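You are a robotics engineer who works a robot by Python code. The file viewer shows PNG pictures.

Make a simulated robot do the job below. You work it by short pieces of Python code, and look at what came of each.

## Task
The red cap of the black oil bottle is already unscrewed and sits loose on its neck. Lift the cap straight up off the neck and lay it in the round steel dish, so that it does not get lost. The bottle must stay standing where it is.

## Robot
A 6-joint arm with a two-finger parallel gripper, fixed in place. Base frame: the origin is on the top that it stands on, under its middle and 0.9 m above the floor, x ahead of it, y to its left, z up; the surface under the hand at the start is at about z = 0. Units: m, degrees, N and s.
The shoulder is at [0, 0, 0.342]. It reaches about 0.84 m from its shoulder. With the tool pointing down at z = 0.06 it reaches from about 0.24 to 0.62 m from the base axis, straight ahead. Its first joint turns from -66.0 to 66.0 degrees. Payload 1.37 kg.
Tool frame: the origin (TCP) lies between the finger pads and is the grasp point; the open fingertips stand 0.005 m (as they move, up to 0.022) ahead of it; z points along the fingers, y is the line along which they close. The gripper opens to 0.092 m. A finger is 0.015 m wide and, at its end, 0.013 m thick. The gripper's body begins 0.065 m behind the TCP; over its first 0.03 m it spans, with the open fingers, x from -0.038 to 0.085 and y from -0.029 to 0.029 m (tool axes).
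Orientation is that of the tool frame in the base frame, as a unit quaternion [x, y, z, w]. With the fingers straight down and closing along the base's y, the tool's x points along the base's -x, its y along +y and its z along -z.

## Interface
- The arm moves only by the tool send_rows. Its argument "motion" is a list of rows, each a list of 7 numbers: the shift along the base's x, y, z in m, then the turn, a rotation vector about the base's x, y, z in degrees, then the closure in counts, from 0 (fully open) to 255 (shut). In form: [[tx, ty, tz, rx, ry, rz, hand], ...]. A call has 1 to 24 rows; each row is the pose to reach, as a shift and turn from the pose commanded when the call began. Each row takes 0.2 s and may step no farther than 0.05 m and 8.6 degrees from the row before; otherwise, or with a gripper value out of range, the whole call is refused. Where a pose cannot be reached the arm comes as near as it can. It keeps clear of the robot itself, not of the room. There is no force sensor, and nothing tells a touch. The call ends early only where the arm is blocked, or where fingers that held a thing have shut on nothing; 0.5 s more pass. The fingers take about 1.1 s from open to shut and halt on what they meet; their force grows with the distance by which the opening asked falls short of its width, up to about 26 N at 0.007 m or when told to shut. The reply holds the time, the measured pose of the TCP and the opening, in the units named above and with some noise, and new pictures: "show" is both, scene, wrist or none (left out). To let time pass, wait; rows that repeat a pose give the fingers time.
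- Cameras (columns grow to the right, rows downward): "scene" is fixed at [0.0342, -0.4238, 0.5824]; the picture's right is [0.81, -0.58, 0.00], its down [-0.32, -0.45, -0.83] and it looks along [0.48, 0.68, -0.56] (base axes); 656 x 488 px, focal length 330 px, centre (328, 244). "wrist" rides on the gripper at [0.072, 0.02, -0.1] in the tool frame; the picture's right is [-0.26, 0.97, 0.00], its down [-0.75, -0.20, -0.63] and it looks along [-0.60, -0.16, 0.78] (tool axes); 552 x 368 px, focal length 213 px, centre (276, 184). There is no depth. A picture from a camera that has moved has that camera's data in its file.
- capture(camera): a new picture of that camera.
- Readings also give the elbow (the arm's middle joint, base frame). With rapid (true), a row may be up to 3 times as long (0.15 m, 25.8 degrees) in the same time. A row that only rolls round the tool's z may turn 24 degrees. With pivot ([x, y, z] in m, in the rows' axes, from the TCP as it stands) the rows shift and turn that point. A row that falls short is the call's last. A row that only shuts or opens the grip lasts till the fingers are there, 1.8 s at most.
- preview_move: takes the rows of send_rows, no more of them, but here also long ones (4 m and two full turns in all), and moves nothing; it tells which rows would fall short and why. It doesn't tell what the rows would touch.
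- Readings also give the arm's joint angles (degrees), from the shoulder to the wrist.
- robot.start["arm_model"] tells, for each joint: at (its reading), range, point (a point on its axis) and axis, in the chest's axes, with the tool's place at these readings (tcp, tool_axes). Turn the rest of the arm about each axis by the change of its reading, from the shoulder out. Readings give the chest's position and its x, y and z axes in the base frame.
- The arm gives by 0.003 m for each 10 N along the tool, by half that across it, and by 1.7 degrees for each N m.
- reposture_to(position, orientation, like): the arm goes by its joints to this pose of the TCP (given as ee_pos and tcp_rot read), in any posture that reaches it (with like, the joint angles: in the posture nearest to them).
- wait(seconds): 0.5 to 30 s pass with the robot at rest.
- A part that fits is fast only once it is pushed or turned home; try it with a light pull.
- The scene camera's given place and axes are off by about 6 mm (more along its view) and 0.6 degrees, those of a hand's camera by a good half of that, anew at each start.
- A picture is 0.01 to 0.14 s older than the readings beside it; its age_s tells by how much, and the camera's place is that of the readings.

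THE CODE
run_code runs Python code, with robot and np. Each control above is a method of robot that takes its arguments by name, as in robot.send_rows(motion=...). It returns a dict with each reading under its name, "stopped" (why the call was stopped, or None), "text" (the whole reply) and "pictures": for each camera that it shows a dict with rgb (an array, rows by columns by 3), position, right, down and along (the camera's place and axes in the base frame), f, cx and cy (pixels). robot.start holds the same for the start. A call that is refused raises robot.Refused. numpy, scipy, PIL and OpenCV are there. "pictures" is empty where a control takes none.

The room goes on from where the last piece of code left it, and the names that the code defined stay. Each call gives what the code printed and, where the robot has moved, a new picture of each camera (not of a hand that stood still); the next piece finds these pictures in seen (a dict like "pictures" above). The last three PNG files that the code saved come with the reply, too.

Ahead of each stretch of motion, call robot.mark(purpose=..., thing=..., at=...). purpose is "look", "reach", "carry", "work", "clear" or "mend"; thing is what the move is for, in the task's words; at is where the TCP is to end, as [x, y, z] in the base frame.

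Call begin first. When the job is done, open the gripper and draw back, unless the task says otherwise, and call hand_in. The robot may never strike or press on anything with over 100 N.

Request:
begin()

```text
The code runs in /workdir/runs/start0.
clock: 0.0
ee_pos: [0.4429, -0.1356, 0.4017]
tcp_rot: [0.0, 1.0, 0.0, 0.0]
gripper_width: 0.0918
joint angles: [16.9, 26.2, 0.0, 80.9, 0.0, 72.9, -16.9]
elbow: [0.1787, -0.0513, 0.6496]
chest position: [0.0004, 0.0003, 0.341]
chest axes: [[1.0, -0.0002, 0.0], [0.0002, 1.0, 0.0], [0.0, 0.0, 1.0]]
at 0 s; pictures: scene, wrist
```

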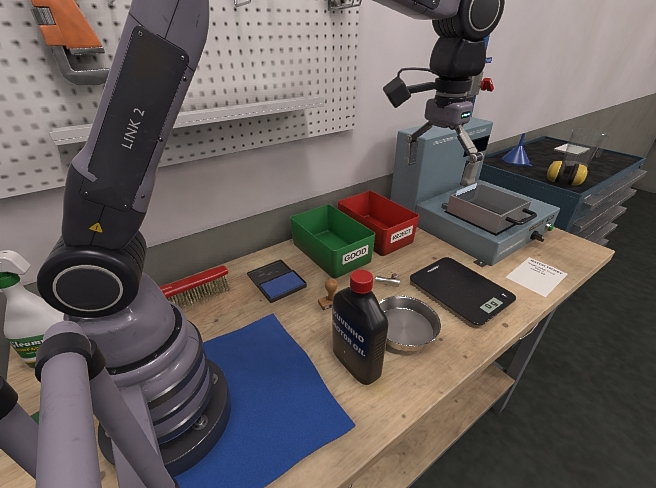

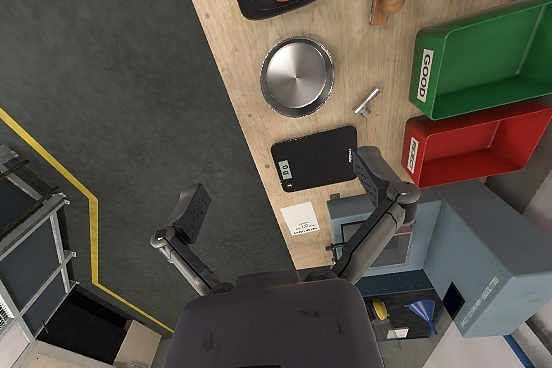

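```python
from PIL import Image
import cv2
print({k:v for k,v in robot.start.items() if k not in('pictures',)})
P=robot.start['pictures']
for k in P:
    print(k,{a:b for a,b in P[k].items() if a!='rgb'})
def crop(p,box,s,name):
    im=Image.fromarray(p['rgb']).crop(box); im=im.resize((im.width*s,im.height*s),Image.BICUBIC); im.save(name)
crop(P['scene'],(300,250,460,400),6,'a.png')
crop(P['wrist'],(220,0,420,140),5,'b.png')
```

```text
{'stopped': None, 'text': 'clock: 0.0\nee_pos: [0.4429, -0.1356, 0.4017]\ntcp_rot: [0.0, 1.0, 0.0, 0.0]\ngripper_width: 0.0918\njoint angles: [16.9, 26.2, 0.0, 80.9, 0.0, 72.9, -16.9]\nelbow: [0.1787, -0.0513, 0.6496]\nchest position: [0.0004, 0.0003, 0.341]\nchest axes: [[1.0, -0.0002, 0.0], [0.0002, 1.0, 0.0], [0.0, 0.0, 1.0]]', 'clock': 0.0, 'ee_pos': [0.4429, -0.1356, 0.4017], 'tcp_rot': [0.0, 1.0, 0.0, 0.0], 'gripper_width': 0.0918, 'joint angles': [16.9, 26.2, 0.0, 80.9, 0.0, 72.9, -16.9], 'elbow': [0.1787, -0.0513, 0.6496], 'chest position': [0.0004, 0.0003, 0.341], 'chest axes': [[1.0, -0.0002, 0.0], [0.0002, 1.0, 0.0], [0.0, 0.0, 1.0]], 'arm_model': {'at': [16.9, 26.17, 0.0, 80.91, 0.0, 72.9, -16.92], 'range': [[-64.0, 64.0], [-84.0, 118.0], [0.0, 0.0], [2.0, 147.0], [-164.0, 164.0], [-115.0, 115.0], [-172.0, 172.0]], 'point': [[0.0, 0.0, -0.122], [0.0, 0.0, 0.0], [0.0454, -0.0138, 0.0965], [0.1774, -0.0539, 0.3082], [0.2684, -0.0815, 0.3109], [0.4435, -0.1348, 0.2547], [0.4435, -0.1348, 0.1867]], 'axis': [[0.0, 0.0, -1.0], [0.2907, 0.9568, 0.0], [0.0, 0.0, 0.0], [0.2907, 0.9568, 0.0], [0.9146, -0.2779, -0.2936], [0.2908, 0.9568, 0.0], [0.0004, -0.0001, -1.0]], 'slides': [False, False, False, False, False, False, False], 'tcp': [0.4436, -0.1348, 0.0607], 'tool_axes': [[-1.0, -0.0002, -0.0004], [-0.0002, 1.0, -0.0001], [0.0004, -0.0001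, -1.0]]}}
scene {'position': array([ 0.0342, -0.4238,  0.5824]), 'right': array([ 0.814 , -0.5809,  0.    ]), 'down': array([-0.3231, -0.4529, -0.831 ]), 'along': array([ 0.4827,  0.6764, -0.5563]), 'f': 329.8, 'cx': 328.0, 'cy': 244.0, 'age_s': 0.028}
wrist {'position': array([ 0.3706, -0.1158,  0.5017]), 'right': array([0.2617, 0.9652, 0.    ]), 'down': array([ 0.7535, -0.2044,  0.6248]), 'along': array([ 0.6031, -0.1635, -0.7808]), 'f': 213.1, 'cx': 276.0, 'cy': 184.0, 'age_s': 0.043}
at 0 s; pictures: a.png, b.png
```

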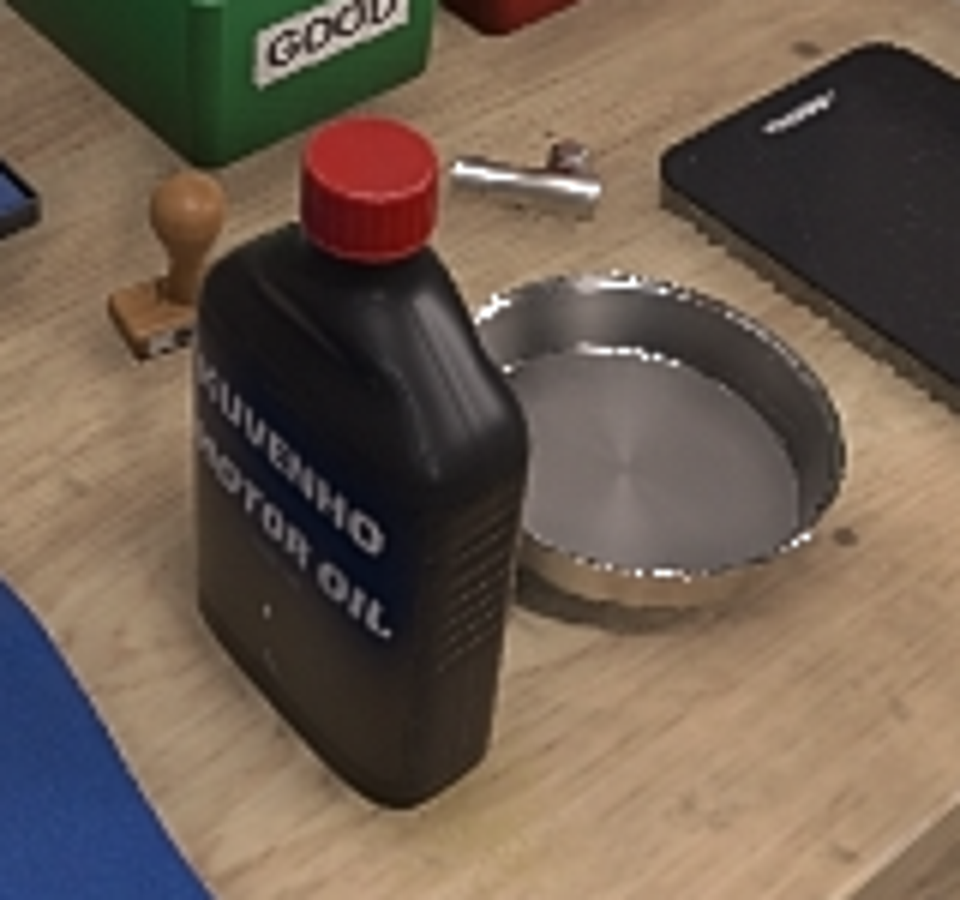

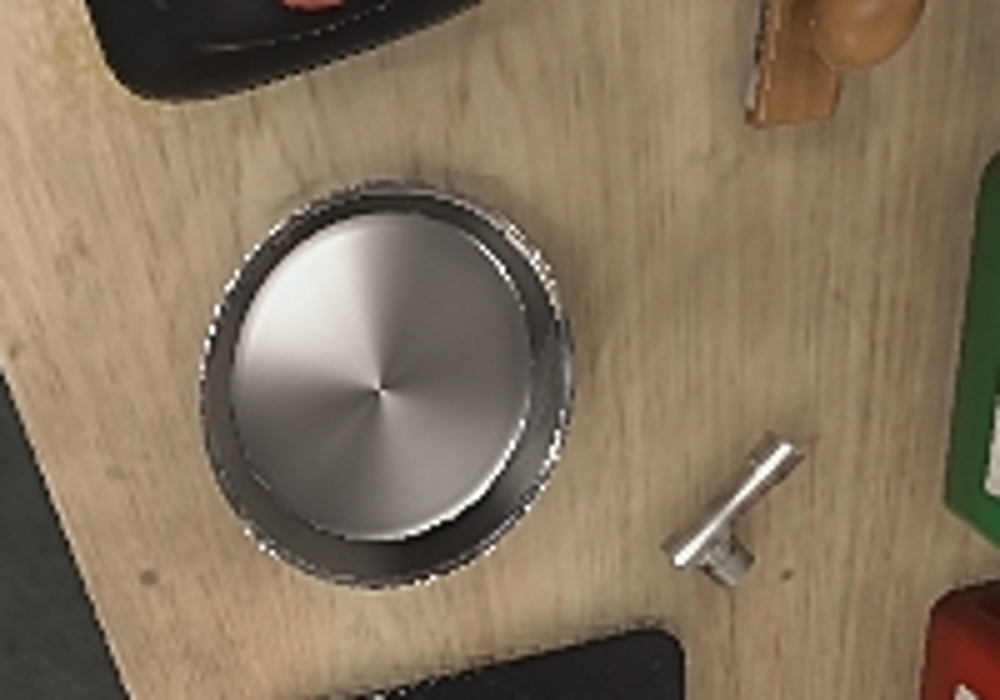

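```python
def ray(p,u,v):
    d=p['along']+p['right']*(u-p['cx'])/p['f']+p['down']*(v-p['cy'])/p['f']
    return np.array(p['position']),d/np.linalg.norm(d)
def onz(p,u,v,z):
    o,d=ray(p,u,v); return o+d*(z-o[2])/d[2]
def proj(p,X):
    X=np.array(X)-p['position']; z=X@p['along']
    return np.stack([p['cx']+p['f']*(X@p['right'])/z,p['cy']+p['f']*(X@p['down'])/z],-1)
def tri(*rs):
    A=np.zeros((3,3));b=np.zeros(3)
    for o,d in rs:
        M=np.eye(3)-np.outer(d,d);A+=M;b+=M@o
    X=np.linalg.solve(A,b)
    return X,[np.linalg.norm(np.cross(X-o,d)) for o,d in rs]
S,W=P['scene'],P['wrist']
s=lambda u,v:(300+u/6,250+v/6)
w=lambda u,v:(220+u/5,v/5)
print('dish',tri(ray(S,*s(625,465)),ray(W,*w(380,391))))
print('knot',tri(ray(S,*s(845,537)),ray(W,*w(149,578))))
print('knot2',tri(ray(S,*s(805,48)),ray(W,*w(787,574))))
print('T end',tri(ray(S,*s(455,172)),ray(W,*w(790,445))))
print('T end2',tri(ray(S,*s(597,197)),ray(W,*w(677,558))))
for nm,uv in [('bl',(200,615)),('bf',(395,808)),('br',(487,750))]:
    print(nm,onz(S,*s(*uv),0))
for z in (0.14,0.16,0.18,0.19,0.2,0.21,0.22):
    c=onz(S,*s(370,157),z); print(z,c, np.linalg.norm(onz(S,*s(302,157),z)-onz(S,*s(438,157),z)),proj(W,c))
for uv in [(150,100),(480,5)]:
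    print(onz(W,*w(*uv),0),onz(W,*w(*uv),0.14))
print(onz(W,*w(312,9),0.18))
```

```text
dish (array([ 0.48510357, -0.10035268, -0.00122077]), [np.float64(0.0032610452611767367), np.float64(0.003261045261176626)])
knot (array([ 0.50308961, -0.20123772,  0.05017629]), [np.float64(0.021959956788616963), np.float64(0.021959956788617074)])
knot2 (array([ 0.57470851, -0.02068901,  0.12972846]), [np.float64(0.046846466348885236), np.float64(0.04684646634888525)])
T end (array([ 0.55784022,  0.07471813, -0.00973523]), [np.float64(0.003289139872897357), np.float64(0.0032891398728972752)])
T end2 (array([ 0.59606405,  0.02217909, -0.00682058]), [np.float64(0.0029416675536136725), np.float64(0.002941667553613627)])
bl [ 0.30765718 -0.06018437  0.        ]
bf [ 0.31446508 -0.15739872  0.        ]
br [ 0.35325534 -0.15910141  0.        ]
0.14 [ 0.40505738 -0.02611765  0.14      ] 0.047707050007385635 [346.59097485  22.729307  ]
0.16 [ 0.38829167 -0.04409606  0.16      ] 0.04555031176112047 [335.21074913  11.7371648 ]
0.18 [ 0.37152597 -0.06207446  0.18      ] 0.04339357351485536 [321.69573398  -1.31696716]
0.19 [ 0.36314312 -0.07106366  0.19      ] 0.04231520439172271 [313.94072827  -8.80751502]
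0.2 [ 0.35476027 -0.08005287  0.2       ] 0.04123683526859012 [305.38306691 -17.07334672]
0.21 [ 0.34637741 -0.08904207  0.21      ] 0.040158466145457476 [295.89133483 -26.24139588]
0.22 [ 0.33799456 -0.09803127  0.22      ] 0.03908009702232492 [285.30377294 -36.46790532]
[ 0.36713363 -0.16509273  0.        ] [ 0.36810093 -0.15133754  0.14      ]
[ 0.37256248 -0.04222077  0.        ] [ 0.37201485 -0.06275315  0.14      ]
[ 0.36245816 -0.1059535   0.18      ]
at 0 s; pictures: none, as the robot has not moved
```

```python
cur=np.array(robot.start['ee_pos'])
def mj(t): return 10*t**3-15*t**4+6*t**5
def ss(t): return 3*t**2-2*t**3
def line(d,n,h0,h1=None):
    h1=h0 if h1 is None else h1
    return [[*(np.array(d)*ss((i+1)/n)),0,0,0,float(h0+(h1-h0)*(i+1)/n)] for i in range(n)]
tgt=np.array([0.342,-0.102,0.285])
rows=line(tgt-cur,8,0)
print(robot.preview_move(motion=rows)['text'])
robot.mark(purpose='reach',thing='red cap of the oil bottle',at=[0.342,-0.102,0.22])
r=robot.send_rows(motion=rows,show='both'); cur=tgt
print(r['text'])
S1,W1=r['pictures']['scene'],r['pictures']['wrist']
crop(W1,(180,40,380,240),5,'b.png')
crop(S1,(280,160,460,400),4,'a.png')
```

```text
every row is in reach
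clock: 2.0
ee_pos: [0.3441, -0.1003, 0.2851]
tcp_rot: [0.0, 1.0, 0.0, 0.001]
gripper_width: 0.0918
joint angles: [16.3, 19.4, 0.0, 119.0, 0.0, 41.5, -16.3]
elbow: [0.1417, -0.0426, 0.6705]
joints allow a turn about the tool's z of: [190.0, -150.0]
chest position: [0.0004, 0.0003, 0.341]
chest axes: [[1.0, 0.0, 0.0], [0.0, 1.0, 0.0], [0.0, 0.0, 1.0]]
at 2 s; pictures: scene, wrist, b.png, a.png
```

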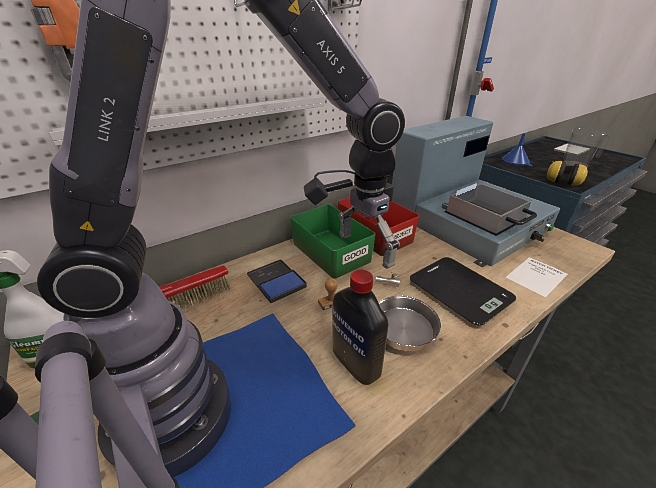

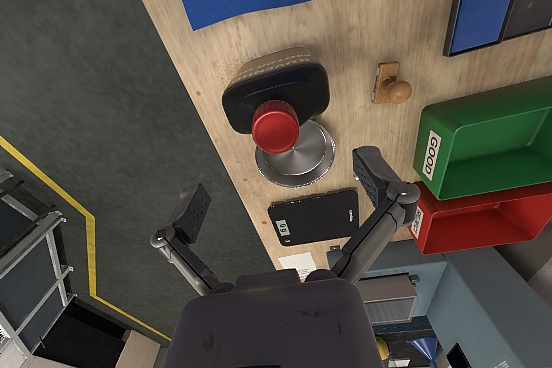

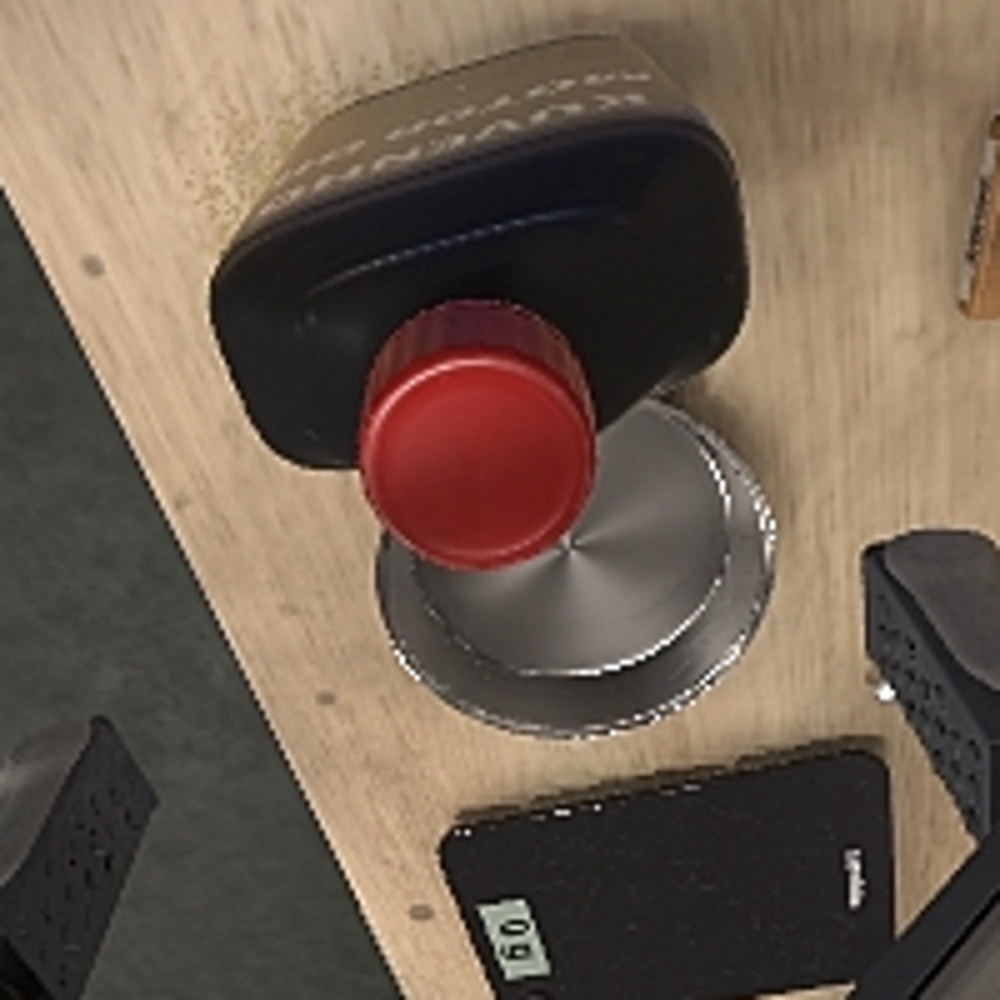

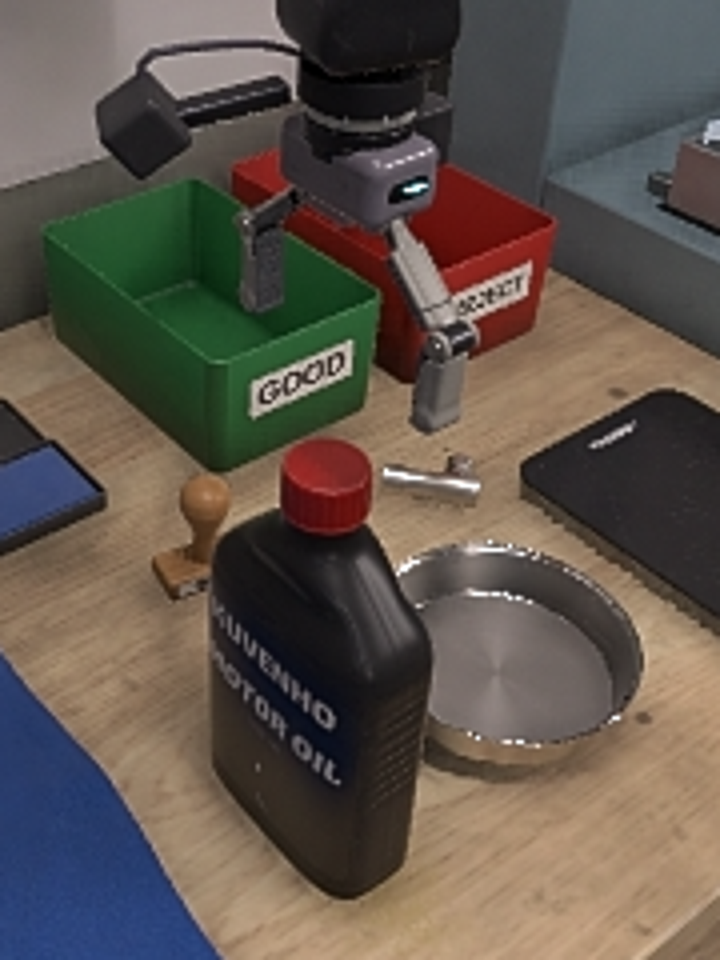

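```python
w1=lambda u,v:(180+u/5,40+v/5)
s1=lambda u,v:(280+u/4,160+v/4)
print('cap',tri(ray(S,*s(370,157)),ray(W1,*w1(478,460))))
print('dish ww',tri(ray(W,*w(380,391)),ray(W1,*w1(569,546))))
print('dish sw',tri(ray(S,*s(625,465)),ray(W1,*w1(569,546))))
print('knot ww',tri(ray(W,*w(149,578)),ray(W1,*w1(326,698))))
print('knot sw',tri(ray(S,*s(845,537)),ray(W1,*w1(326,698))), onz(S,*s(845,537),0),onz(W1,*w1(326,698),0),onz(W1,*w1(421,912),0),onz(W1,*w1(93,265),0))
caps=[robot.capture(camera='wrist') for i in range(6)]
for c in caps: print(c.get('ee_pos'),c['pictures']['wrist']['position'],c['pictures']['wrist']['along'])
scs=[robot.capture(camera='scene') for i in range(6)]
Wm=dict(W1); Wm['rgb']=np.mean([c['pictures']['wrist']['rgb'] for c in caps],0).astype(np.uint8)
for k in('position','right','down','along'): Wm[k]=np.mean([c['pictures']['wrist'][k] for c in caps],0)
Sm=dict(S1); Sm['rgb']=np.mean([c['pictures']['scene']['rgb'] for c in scs],0).astype(np.uint8)
crop(Sm,(330,200,410,310),9,'a.png')
crop(Wm,(240,90,310,165),12,'b.png')
```

```text
cap (array([ 0.34044207, -0.09978402,  0.22216453]), [np.float64(0.0035513707149931136), np.float64(0.003551370714993217)])
dish ww (array([ 0.48553232, -0.10245194,  0.00764905]), [np.float64(0.0004241984213770575), np.float64(0.00042419842137709433)])
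dish sw (array([ 0.48347063, -0.10107659,  0.00372537]), [np.float64(0.003983973565367076), np.float64(0.003983973565366957)])
knot ww (array([ 0.53978977, -0.2271491 , -0.0028602 ]), [np.float64(4.34067426411585e-06), np.float64(4.3406742641316345e-06)])
knot sw (array([ 0.48040628, -0.19778088,  0.06535256]), [np.float64(0.010115926658389295), np.float64(0.010115926658389483)]) [ 0.52210645 -0.17056768  0.        ] [ 0.5378085  -0.22607716  0.        ] [ 6.88831169e-01 -2.27403705e-01  5.55111512e-17] [ 0.33918149 -0.23796682  0.        ]
None [ 0.2707 -0.0809  0.3859] [ 0.6029 -0.1634 -0.7809]
None [ 0.2707 -0.0809  0.3859] [ 0.6029 -0.1634 -0.7809]
None [ 0.2707 -0.0809  0.3859] [ 0.6029 -0.1634 -0.7809]
None [ 0.2707 -0.0809  0.3859] [ 0.6029 -0.1634 -0.7809]
None [ 0.2707 -0.0809  0.3859] [ 0.6029 -0.1634 -0.7809]
None [ 0.2707 -0.0809  0.3859] [ 0.6029 -0.1634 -0.7809]
at 2 s; pictures: a.png, b.png
```

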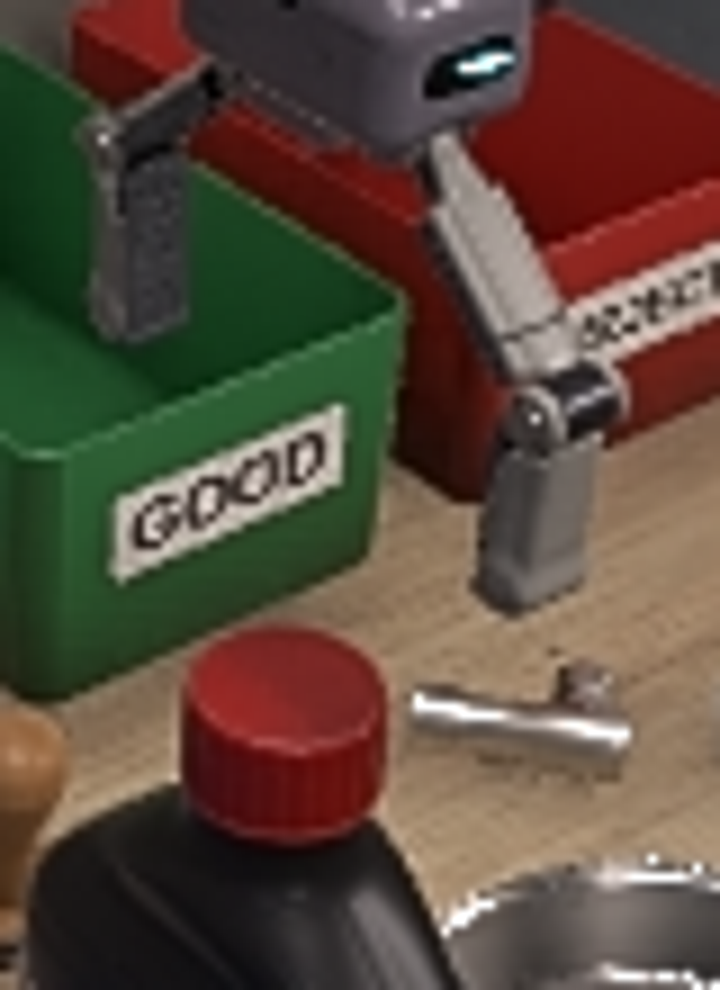

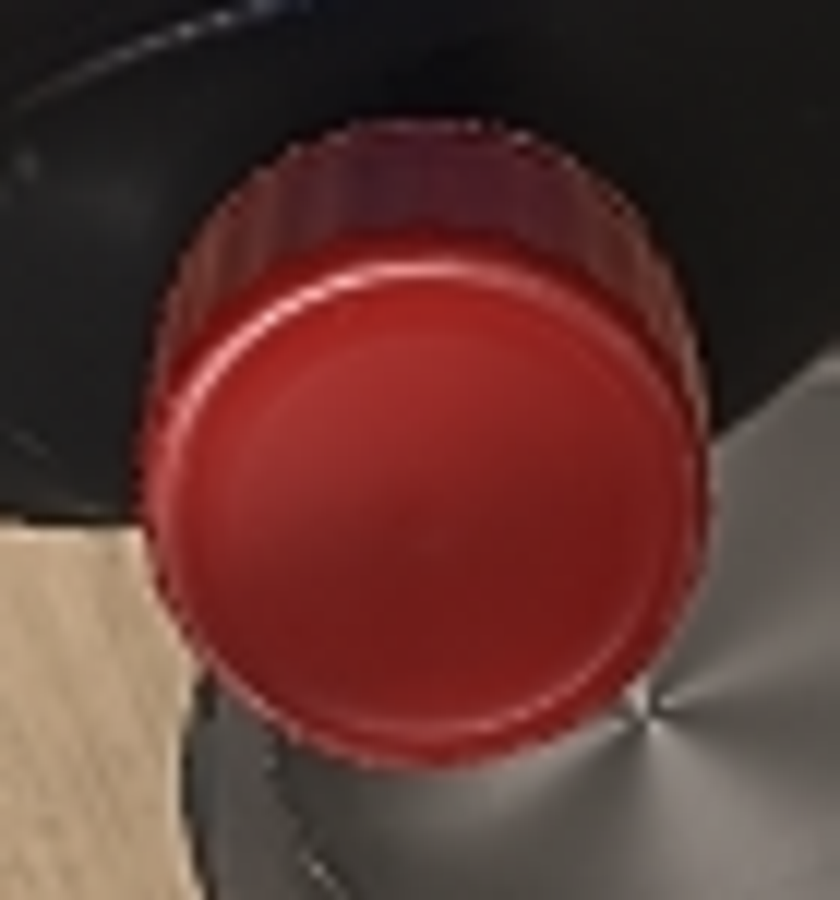

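```python
from PIL import ImageDraw
def over(p,box,sc,name,pts):
    im=Image.fromarray(p['rgb']).crop(box); im=im.resize((im.width*sc,im.height*sc),Image.BICUBIC)
    d=ImageDraw.Draw(im)
    for X in pts:
        u,v=proj(p,X); u=(u-box[0])*sc; v=(v-box[1])*sc
        d.ellipse([u-2,v-2,u+2,v+2],fill=(0,255,255))
    im.save(name)
T=np.array([0.3427,-0.1010,0.2855])
pts=[T+np.array([a*0.0075,b*c,-0.005]) for a in(-1,1) for b in(-1,1) for c in (0.046,0.059)]
over(Sm,(330,200,410,310),9,'a.png',pts)
over(Wm,(140,160,240,270),8,'b.png',pts)
over(Wm,(335,130,435,240),8,'c.png',pts)
```

```text
at 2 s; pictures: a.png, b.png, c.png
```

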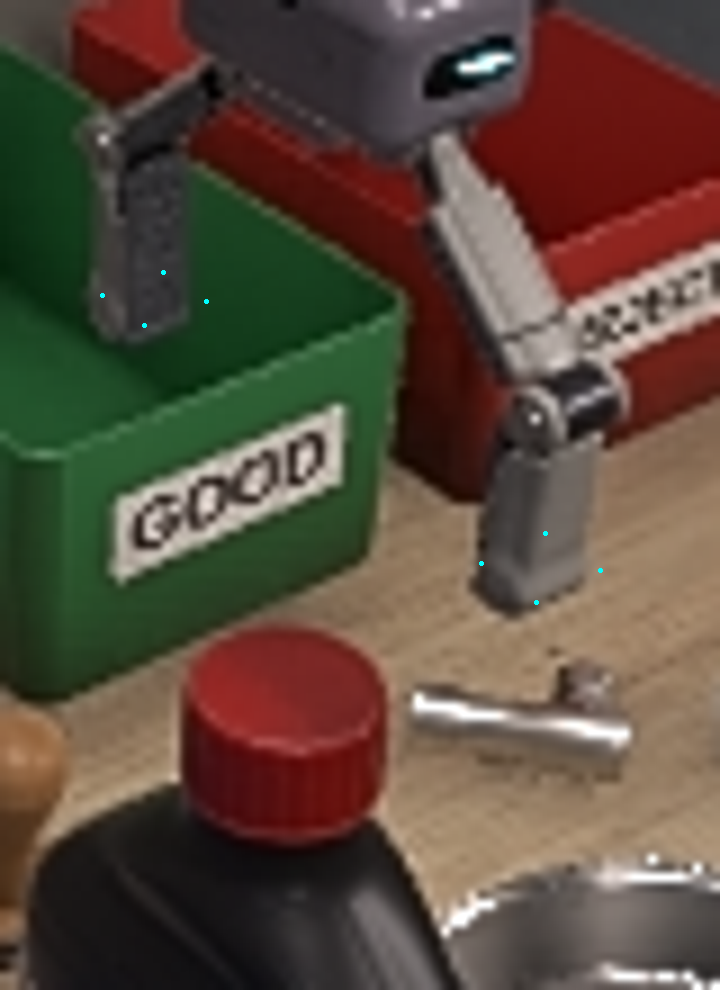

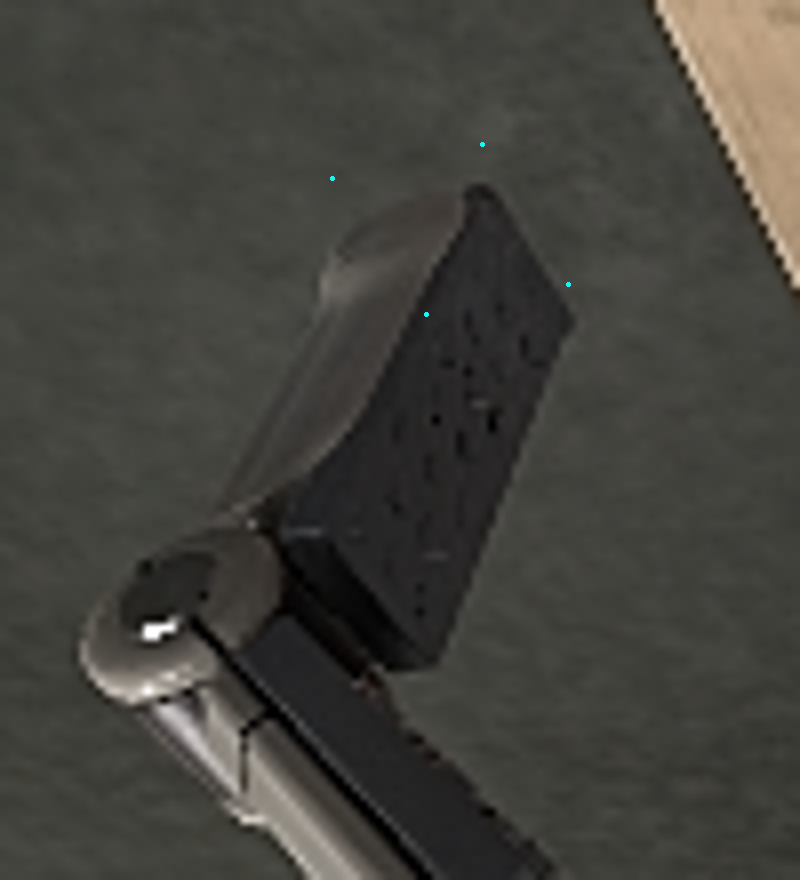

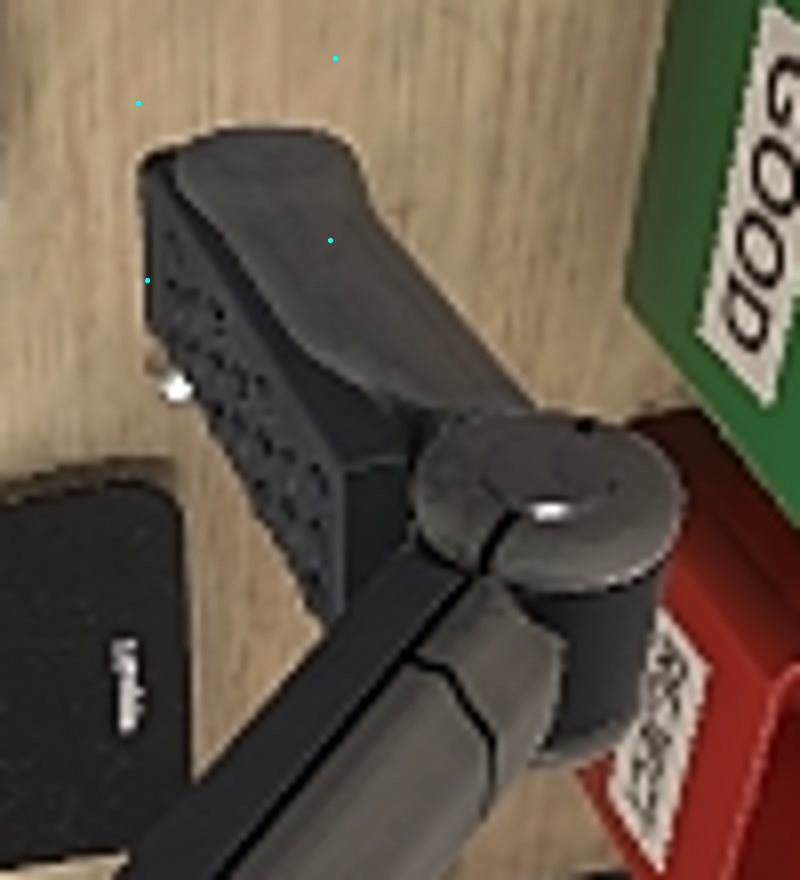

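```python
from scipy.optimize import least_squares
from scipy.spatial.transform import Rotation as Rot
def adj(p,x):
    q=dict(p); R=Rot.from_rotvec(x[3:6]); q['position']=p['position']+x[:3]
    for k in('right','down','along'): q[k]=R.apply(p[k])
    return q
sa=lambda u,v:(330+u/9,200+v/9)
wb=lambda u,v:(140+u/8,160+v/8)
wc=lambda u,v:(335+u/8,130+v/8)
f=lambda a,b:T+np.array([a*0.0075,b*0.046,-0.005])
known=[('W1',f(-1,-1),wb(480,180)),('W1',f(1,-1),wb(575,322)),('W1',f(-1,1),wc(138,158)),('W1',f(1,1),wc(148,331)),
       ('S',f(-1,1),sa(127,345)),('S',f(1,1),sa(188,321)),('S',f(-1,-1),sa(468,585))]
shared=[({'S':s(625,465),'W':w(380,391),'W1':(240+645/12,90+713/12)},[0.485,-0.1,0.003],0.003),
        ({'S':s(455,172),'W':w(790,445)},[0.557,0.07,0.006],None),
        ({'S':s(597,197),'W':w(677,558)},[0.596,0.02,0.006],None),
        ({'W':w(149,578),'W1':w1(326,698)},[0.54,-0.227,0],0.0)]
def redmask(p,box,sc=8):
    im=np.array(Image.fromarray(p['rgb']).crop(box).resize(((box[2]-box[0])*sc,(box[3]-box[1])*sc),Image.BICUBIC)).astype(float)
    m=((im[...,0]-im[...,1]>22)&(im[...,0]>1.75*im[...,1])).astype(np.uint8)
    cs,_=cv2.findContours(m,cv2.RETR_EXTERNAL,cv2.CHAIN_APPROX_NONE)
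    c=max(cs,key=cv2.contourArea)[:,0,:]
    return (c+0.5)/sc+np.array(box[:2])
cS=redmask(Sm,(345,265,380,300)); cW=redmask(Wm,(240,90,310,165))
ang=np.linspace(0,2*np.pi,24,endpoint=False); D=np.stack([np.cos(ang),np.sin(ang)],1)
th=np.linspace(0,2*np.pi,90,endpoint=False)
def circ(x,y,z,r): return np.stack([x+r*np.cos(th),y+r*np.sin(th),z+0*th],1)
def cyl(c):
    x,y,z,r,h=c
    return np.vstack([circ(x,y,z,r-0.0015),circ(x,y,z-0.0015,r),circ(x,y,z-h,r)])
def res(x):
    C={'S':adj(Sm,x[:6]),'W':adj(W,x[6:12]),'W1':adj(Wm,x[6:12])}
    o=[x[:3]/0.005,x[3:6]/np.radians(0.5),x[6:9]/0.003,x[9:12]/np.radians(0.3)]
    for c,X,uv in known: o.append((proj(C[c],X)-uv)/(1.0 if c=='W1' else 0.6))
    for i,(ob,_,z) in enumerate(shared):
        X=x[17+3*i:20+3*i]
        for c,uv in ob.items(): o.append((proj(C[c],X)-uv)/0.7)
        if z is not None:o.append([(X[2]-z)/0.002])
    for c,ct in(('S',cS),('W1',cW)):
        o.append(((proj(C[c],cyl(x[12:17]))@D.T).max(0)-(ct@D.T).max(0))/0.8)
    return np.concatenate(o)
x0=np.concatenate([np.zeros(12),[0.34,-0.1,0.22,0.019,0.022]]+[sh[1] for sh in shared])
sol=least_squares(res,x0,x_scale=0.001); x=sol.x
np.set_printoptions(precision=4,suppress=True)
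sd=np.sqrt(np.diag(np.linalg.inv(sol.jac.T@sol.jac)))
print(sol.cost,x[:6],x[6:12]);print('cap',x[12:17],sd[12:17]);print(x[17:].reshape(-1,3))
Sa,Wa,W0a=adj(Sm,x[:6]),adj(Wm,x[6:12]),adj(W,x[6:12])
over(Sa,(330,250,460,370),7,'a.png',np.vstack([cyl(x[12:17])[::3],circ(x[17],x[18],0.03,0.072)]))
over(Wa,(240,90,350,200),8,'b.png',np.vstack([cyl(x[12:17])[::3],circ(x[17],x[18],0.03,0.072)]))
```

```text
7.131494711426837 [ 0.0024  0.001   0.0032 -0.0004 -0.0003 -0.0038] [-0.0029  0.0006 -0.0018 -0.0002 -0.0002  0.0017]
cap [ 0.3405 -0.1007  0.2251  0.0196  0.0234] [0.0007 0.0004 0.0012 0.0003 0.0013]
[[ 0.4837 -0.1015  0.0042]
 [ 0.5514  0.0676  0.0033]
 [ 0.5899  0.0173  0.0042]
 [ 0.5351 -0.2251 -0.0004]]
at 2 s; pictures: a.png, b.png
```

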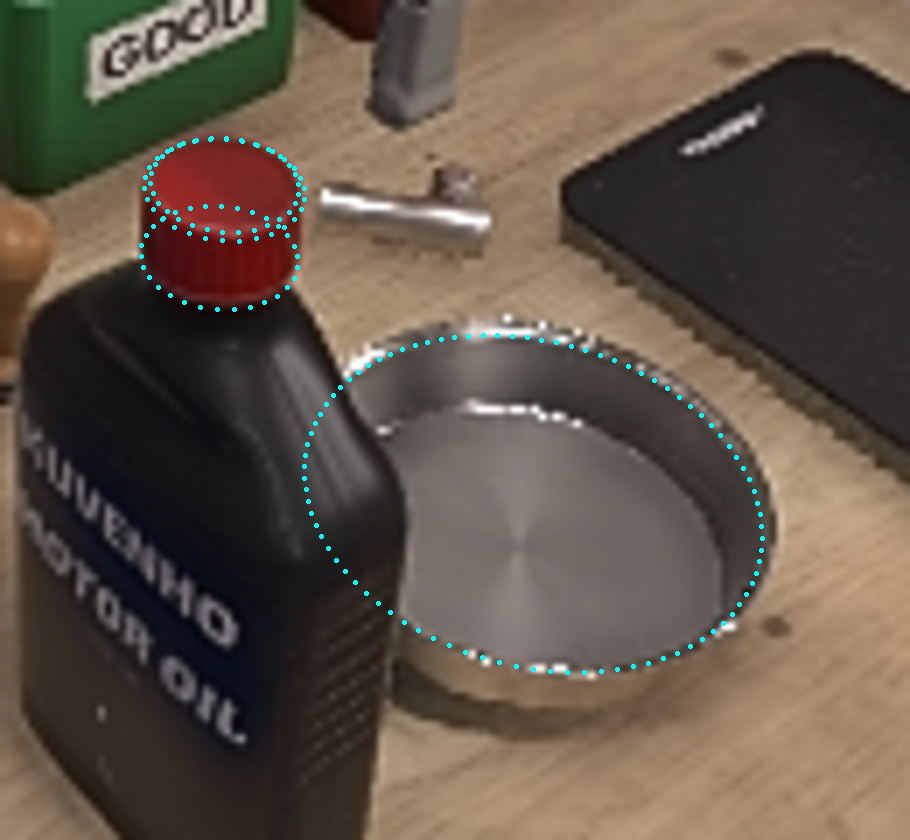

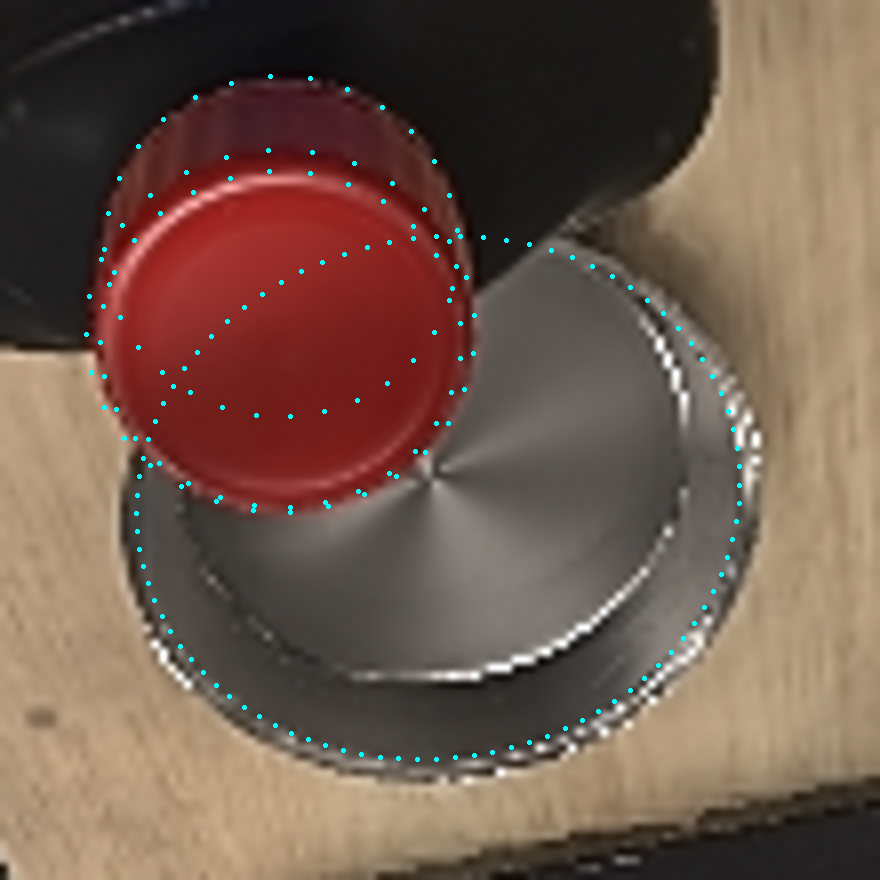

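```python
cal=x.copy()
cur=T.copy(); tgt=np.array([0.3405,-0.1007,0.2255])
robot.mark(purpose='reach',thing='red cap of the oil bottle',at=tgt.tolist())
r=robot.send_rows(motion=line(tgt-cur,6,0,95),show='both'); cur=tgt
print(r['text'])
S2,W2=adj(r['pictures']['scene'],cal[:6]),adj(r['pictures']['wrist'],cal[6:12])
g=r['gripper_width']/2
pts=[cur+np.array([a*0.0075,b*g,-0.017]) for a in(-1,1) for b in(-1,1)]
over(S2,(325,230,405,320),10,'a.png',pts)
over(W2,(200,110,370,250),6,'b.png',np.vstack([pts,cyl(cal[12:17])[::3]]))
```

```text
clock: 3.5
ee_pos: [0.3408, -0.1003, 0.2268]
tcp_rot: [0.0, 1.0, 0.0, 0.0]
gripper_width: 0.0576
joint angles: [16.3, 26.6, 0.0, 123.3, 0.0, 30.0, -16.3]
elbow: [0.1838, -0.0518, 0.6475]
joints allow a turn about the tool's z of: [190.0, -150.0]
chest position: [0.0004, 0.0003, 0.341]
chest axes: [[1.0, 0.0, 0.0], [0.0, 1.0, 0.0], [0.0, 0.0, 1.0]]
at 4 s; pictures: scene, wrist, a.png, b.png
```

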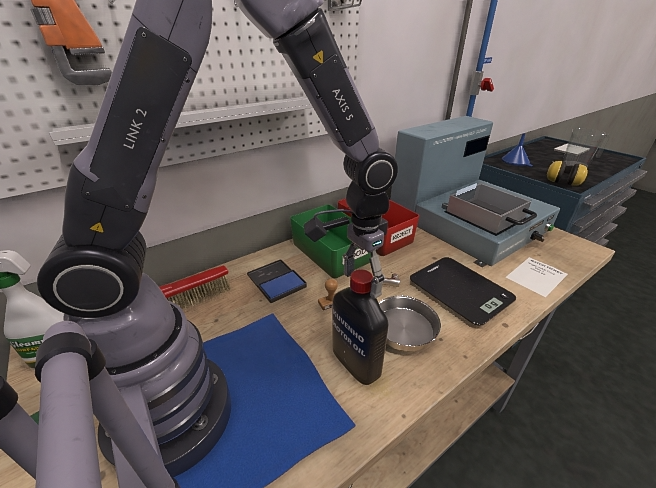

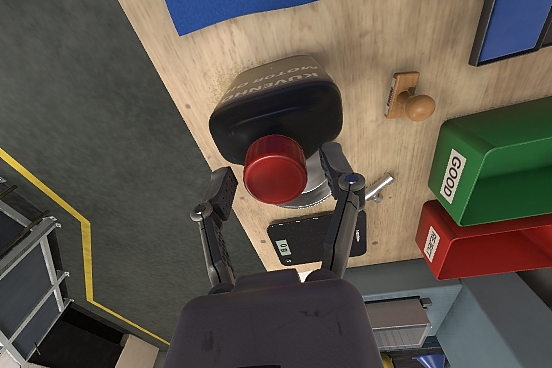

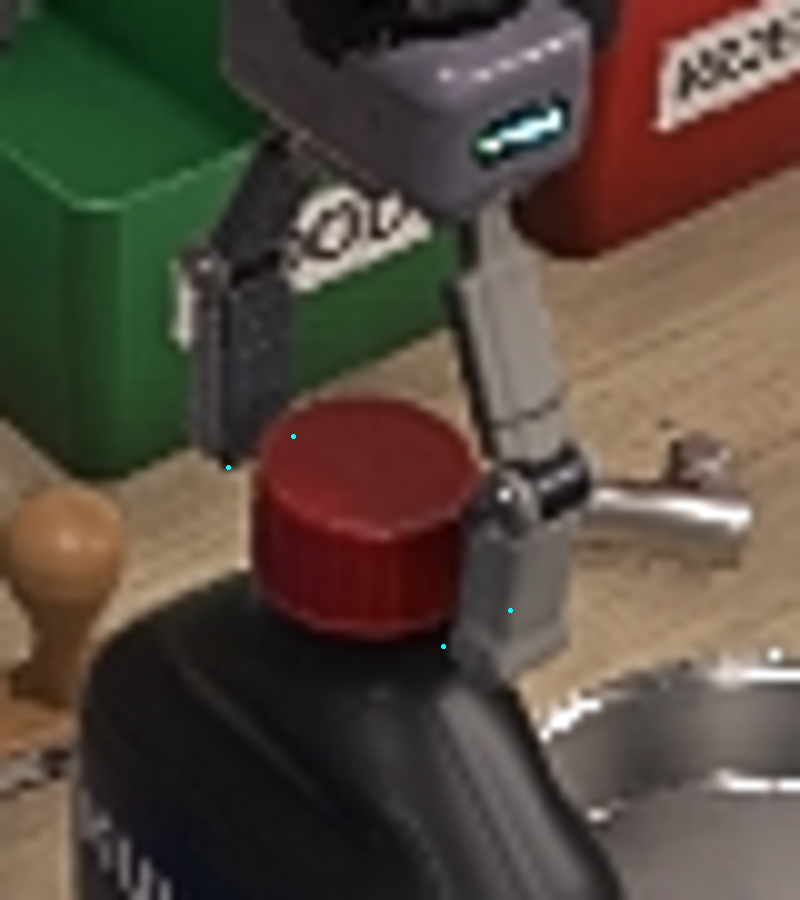

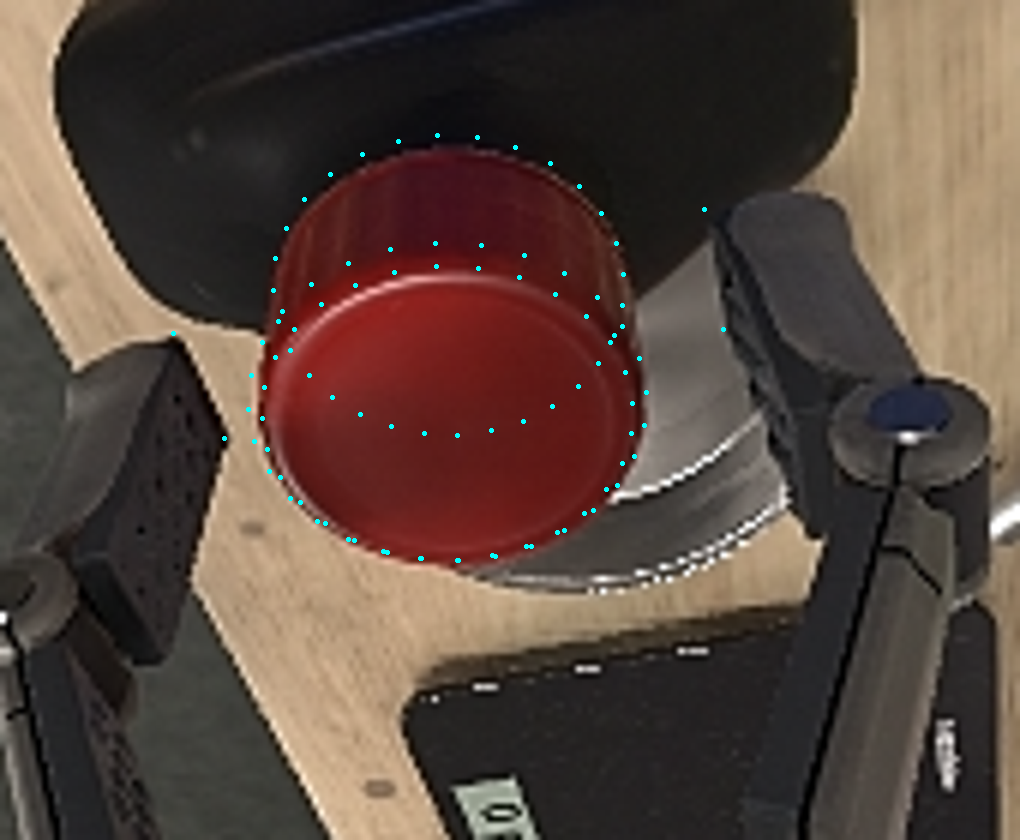

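```python
H=172
r=robot.send_rows(motion=[[0,0,0,0,0,0,H]],show='both'); print(r['ee_pos'],r['gripper_width'])
W3=adj(r['pictures']['wrist'],cal[6:12])
if 0.033<r['gripper_width']<0.043:
    tgt=cur+[0,0,0.05]
    robot.mark(purpose='carry',thing='red cap, straight up off the neck',at=tgt.tolist())
    r=robot.send_rows(motion=line(tgt-cur,7,H),show='both'); cur=tgt
    print(r['text'])
S4,W4=adj(r['pictures']['scene'],cal[:6]),adj(r['pictures']['wrist'],cal[6:12])
over(S4,(300,200,460,400),5,'a.png',[])
over(W4,(200,40,370,250),5,'b.png',cyl(cal[12:17]+[0,0,0.05,0,0])[::3])
```

```text
[0.3407, -0.1004, 0.2269] 0.0397
clock: 6.2
ee_pos: [0.3406, -0.1017, 0.2766]
tcp_rot: [0.0, 1.0, 0.0, 0.0]
gripper_width: 0.0397
joint angles: [16.4, 20.2, 0.0, 120.0, 0.0, 39.7, -16.4]
elbow: [0.1492, -0.0425, 0.6688]
joints allow a turn about the tool's z of: [190.0, -150.0]
chest position: [0.0004, 0.0003, 0.341]
chest axes: [[1.0, 0.0, 0.0], [0.0, 1.0, 0.0], [0.0, 0.0, 1.0]]
at 6 s; pictures: scene, wrist, a.png, b.png
```

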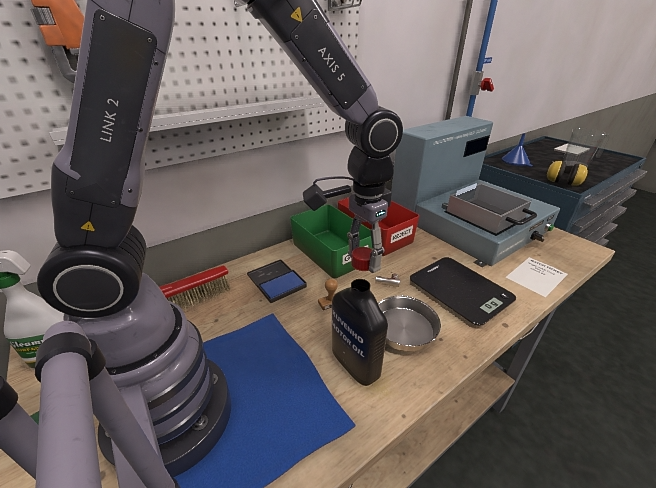

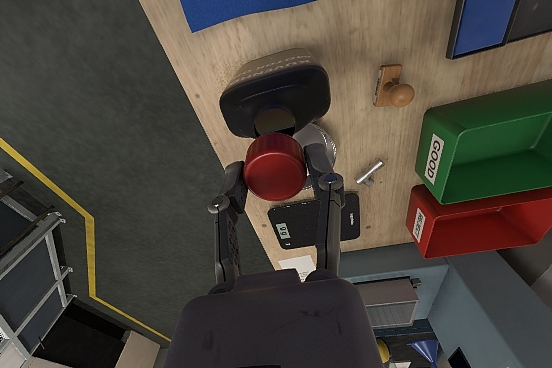

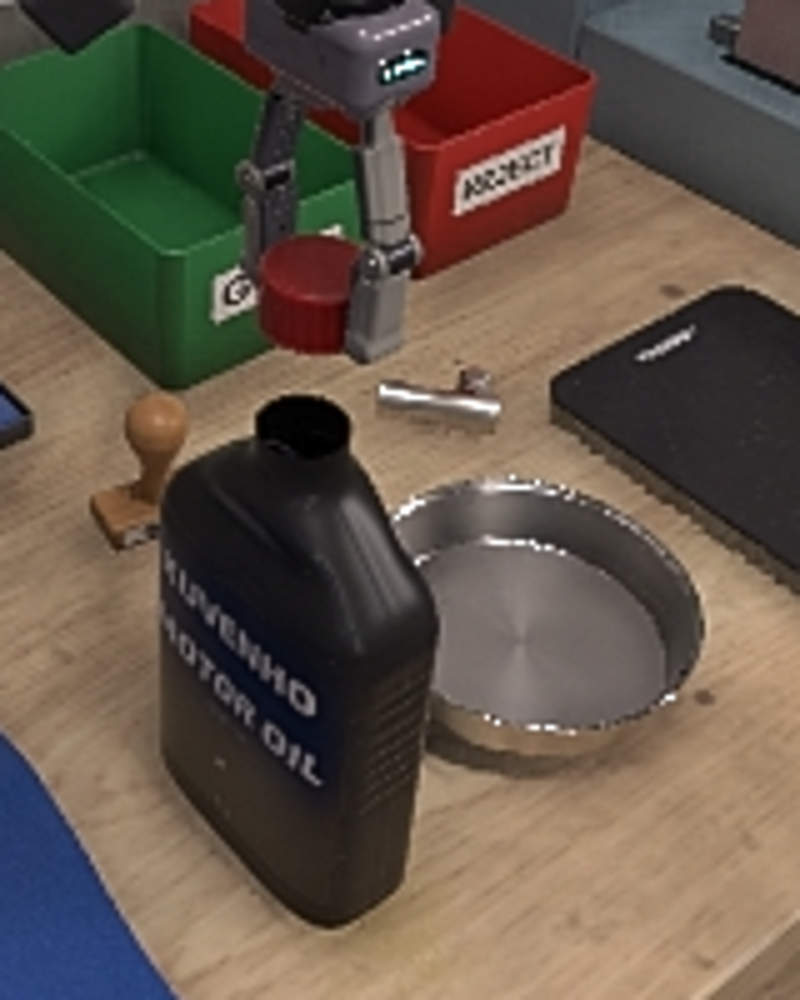

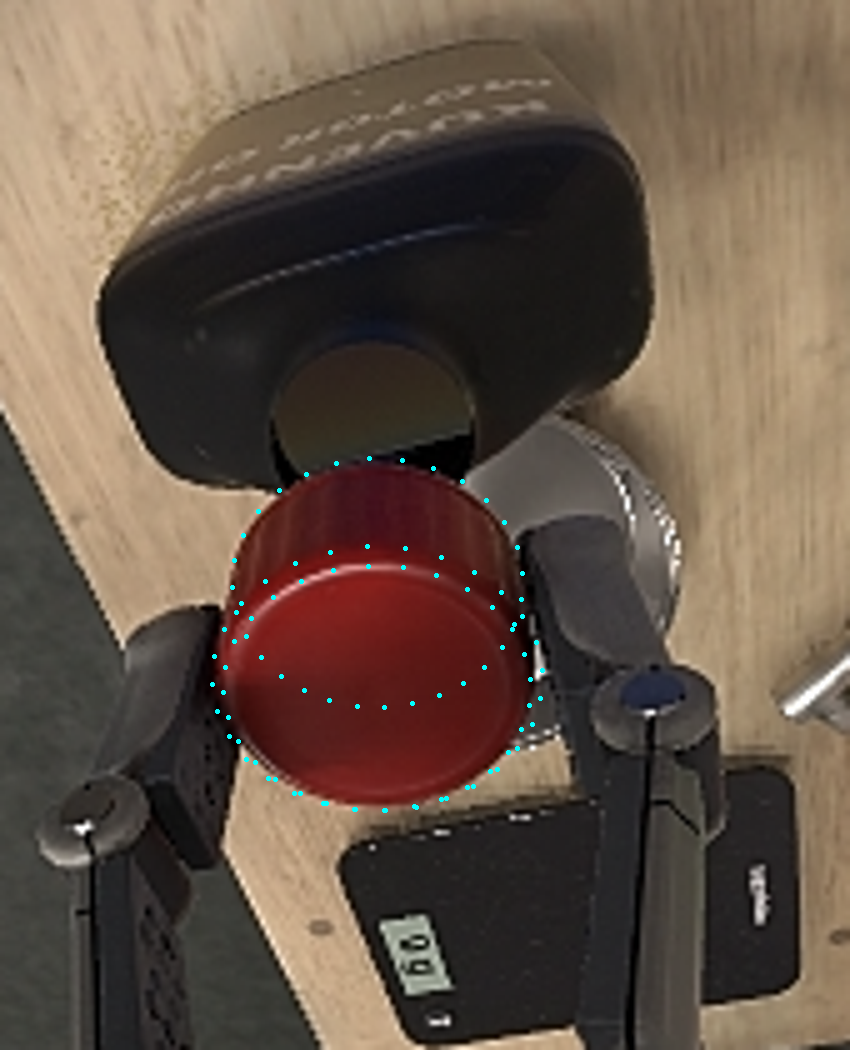

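```python
cur=np.array([0.3406,-0.1008,0.2765]); tgt=np.array([0.4845,-0.1015,0.033]); d=tgt-cur
n=18; rows=[]
for i in range(n):
    t=(i+1)/n
    a=ss(min(1,t/0.58)); b=ss(max(0,(t-0.24)/0.76))
    rows.append([d[0]*a,d[1]*a,d[2]*b,0,0,-55*ss(min(1,t/0.62)),H])
print(np.array(rows))
pv=robot.preview_move(motion=rows)['text']; print(pv)
if 'every row is in reach' in pv:
    robot.mark(purpose='carry',thing='red cap into the round steel dish',at=[0.4845,-0.1015,0.028])
    r=robot.send_rows(motion=rows,show='both'); cur=tgt
    print(r['text'])
    S5=adj(r['pictures']['scene'],cal[:6])
    Rz=Rot.from_euler('z',-55,degrees=True)
    W5=adj(r['pictures']['wrist'],np.concatenate([Rz.apply(cal[6:9]),Rz.apply(cal[9:12])]))
    over(S5,(360,270,460,370),9,'a.png',[])
    over(W5,(160,60,400,280),4,'b.png',[])
```

```text
[[  0.0037  -0.      -0.       0.       0.      -1.2457 172.    ]
 [  0.0138  -0.0001  -0.       0.       0.      -4.6661 172.    ]
 [  0.0288  -0.0001  -0.       0.       0.      -9.7865 172.    ]
 [  0.0472  -0.0002  -0.       0.       0.     -16.132  172.    ]
 [  0.0674  -0.0003  -0.0017   0.       0.     -23.2278 172.    ]
 [  0.088   -0.0004  -0.0101   0.       0.     -30.599  172.    ]
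 [  0.1073  -0.0005  -0.0244   0.       0.     -37.7707 172.    ]
 [  0.124   -0.0006  -0.0434   0.       0.     -44.2682 172.    ]
 [  0.1364  -0.0007  -0.066    0.       0.     -49.6165 172.    ]
 [  0.1432  -0.0007  -0.0911   0.       0.     -53.3409 172.    ]
 [  0.1439  -0.0007  -0.1175   0.       0.     -54.9664 172.    ]
 [  0.1439  -0.0007  -0.1441   0.       0.     -55.     172.    ]
 [  0.1439  -0.0007  -0.1697   0.       0.     -55.     172.    ]
 [  0.1439  -0.0007  -0.1932   0.       0.     -55.     172.    ]
 [  0.1439  -0.0007  -0.2135   0.       0.     -55.     172.    ]
 [  0.1439  -0.0007  -0.2294   0.       0.     -55.     172.    ]
 [  0.1439  -0.0007  -0.2398   0.       0.     -55.     172.    ]
 [  0.1439  -0.0007  -0.2435   0.       0.     -55.     172.    ]]
every row is in reach
clock: 10.3
ee_pos: [0.4855, -0.1029, 0.0355]
tcp_rot: [0.461, 0.887, -0.002, 0.0]
gripper_width: 0.0397
joint angles: [11.8, 65.2, 0.0, 87.1, -0.3, 27.8, 43.3]
elbow: [0.3315, -0.0685, 0.4666]
joints allow a turn about the tool's z of: [130.0, -210.0]
chest position: [0.0004, 0.0003, 0.341]
chest axes: [[1.0, 0.0, 0.0001], [0.0, 1.0, 0.0], [-0.0001, 0.0, 1.0]]
at 10 s; pictures: scene, wrist, a.png, b.png
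```

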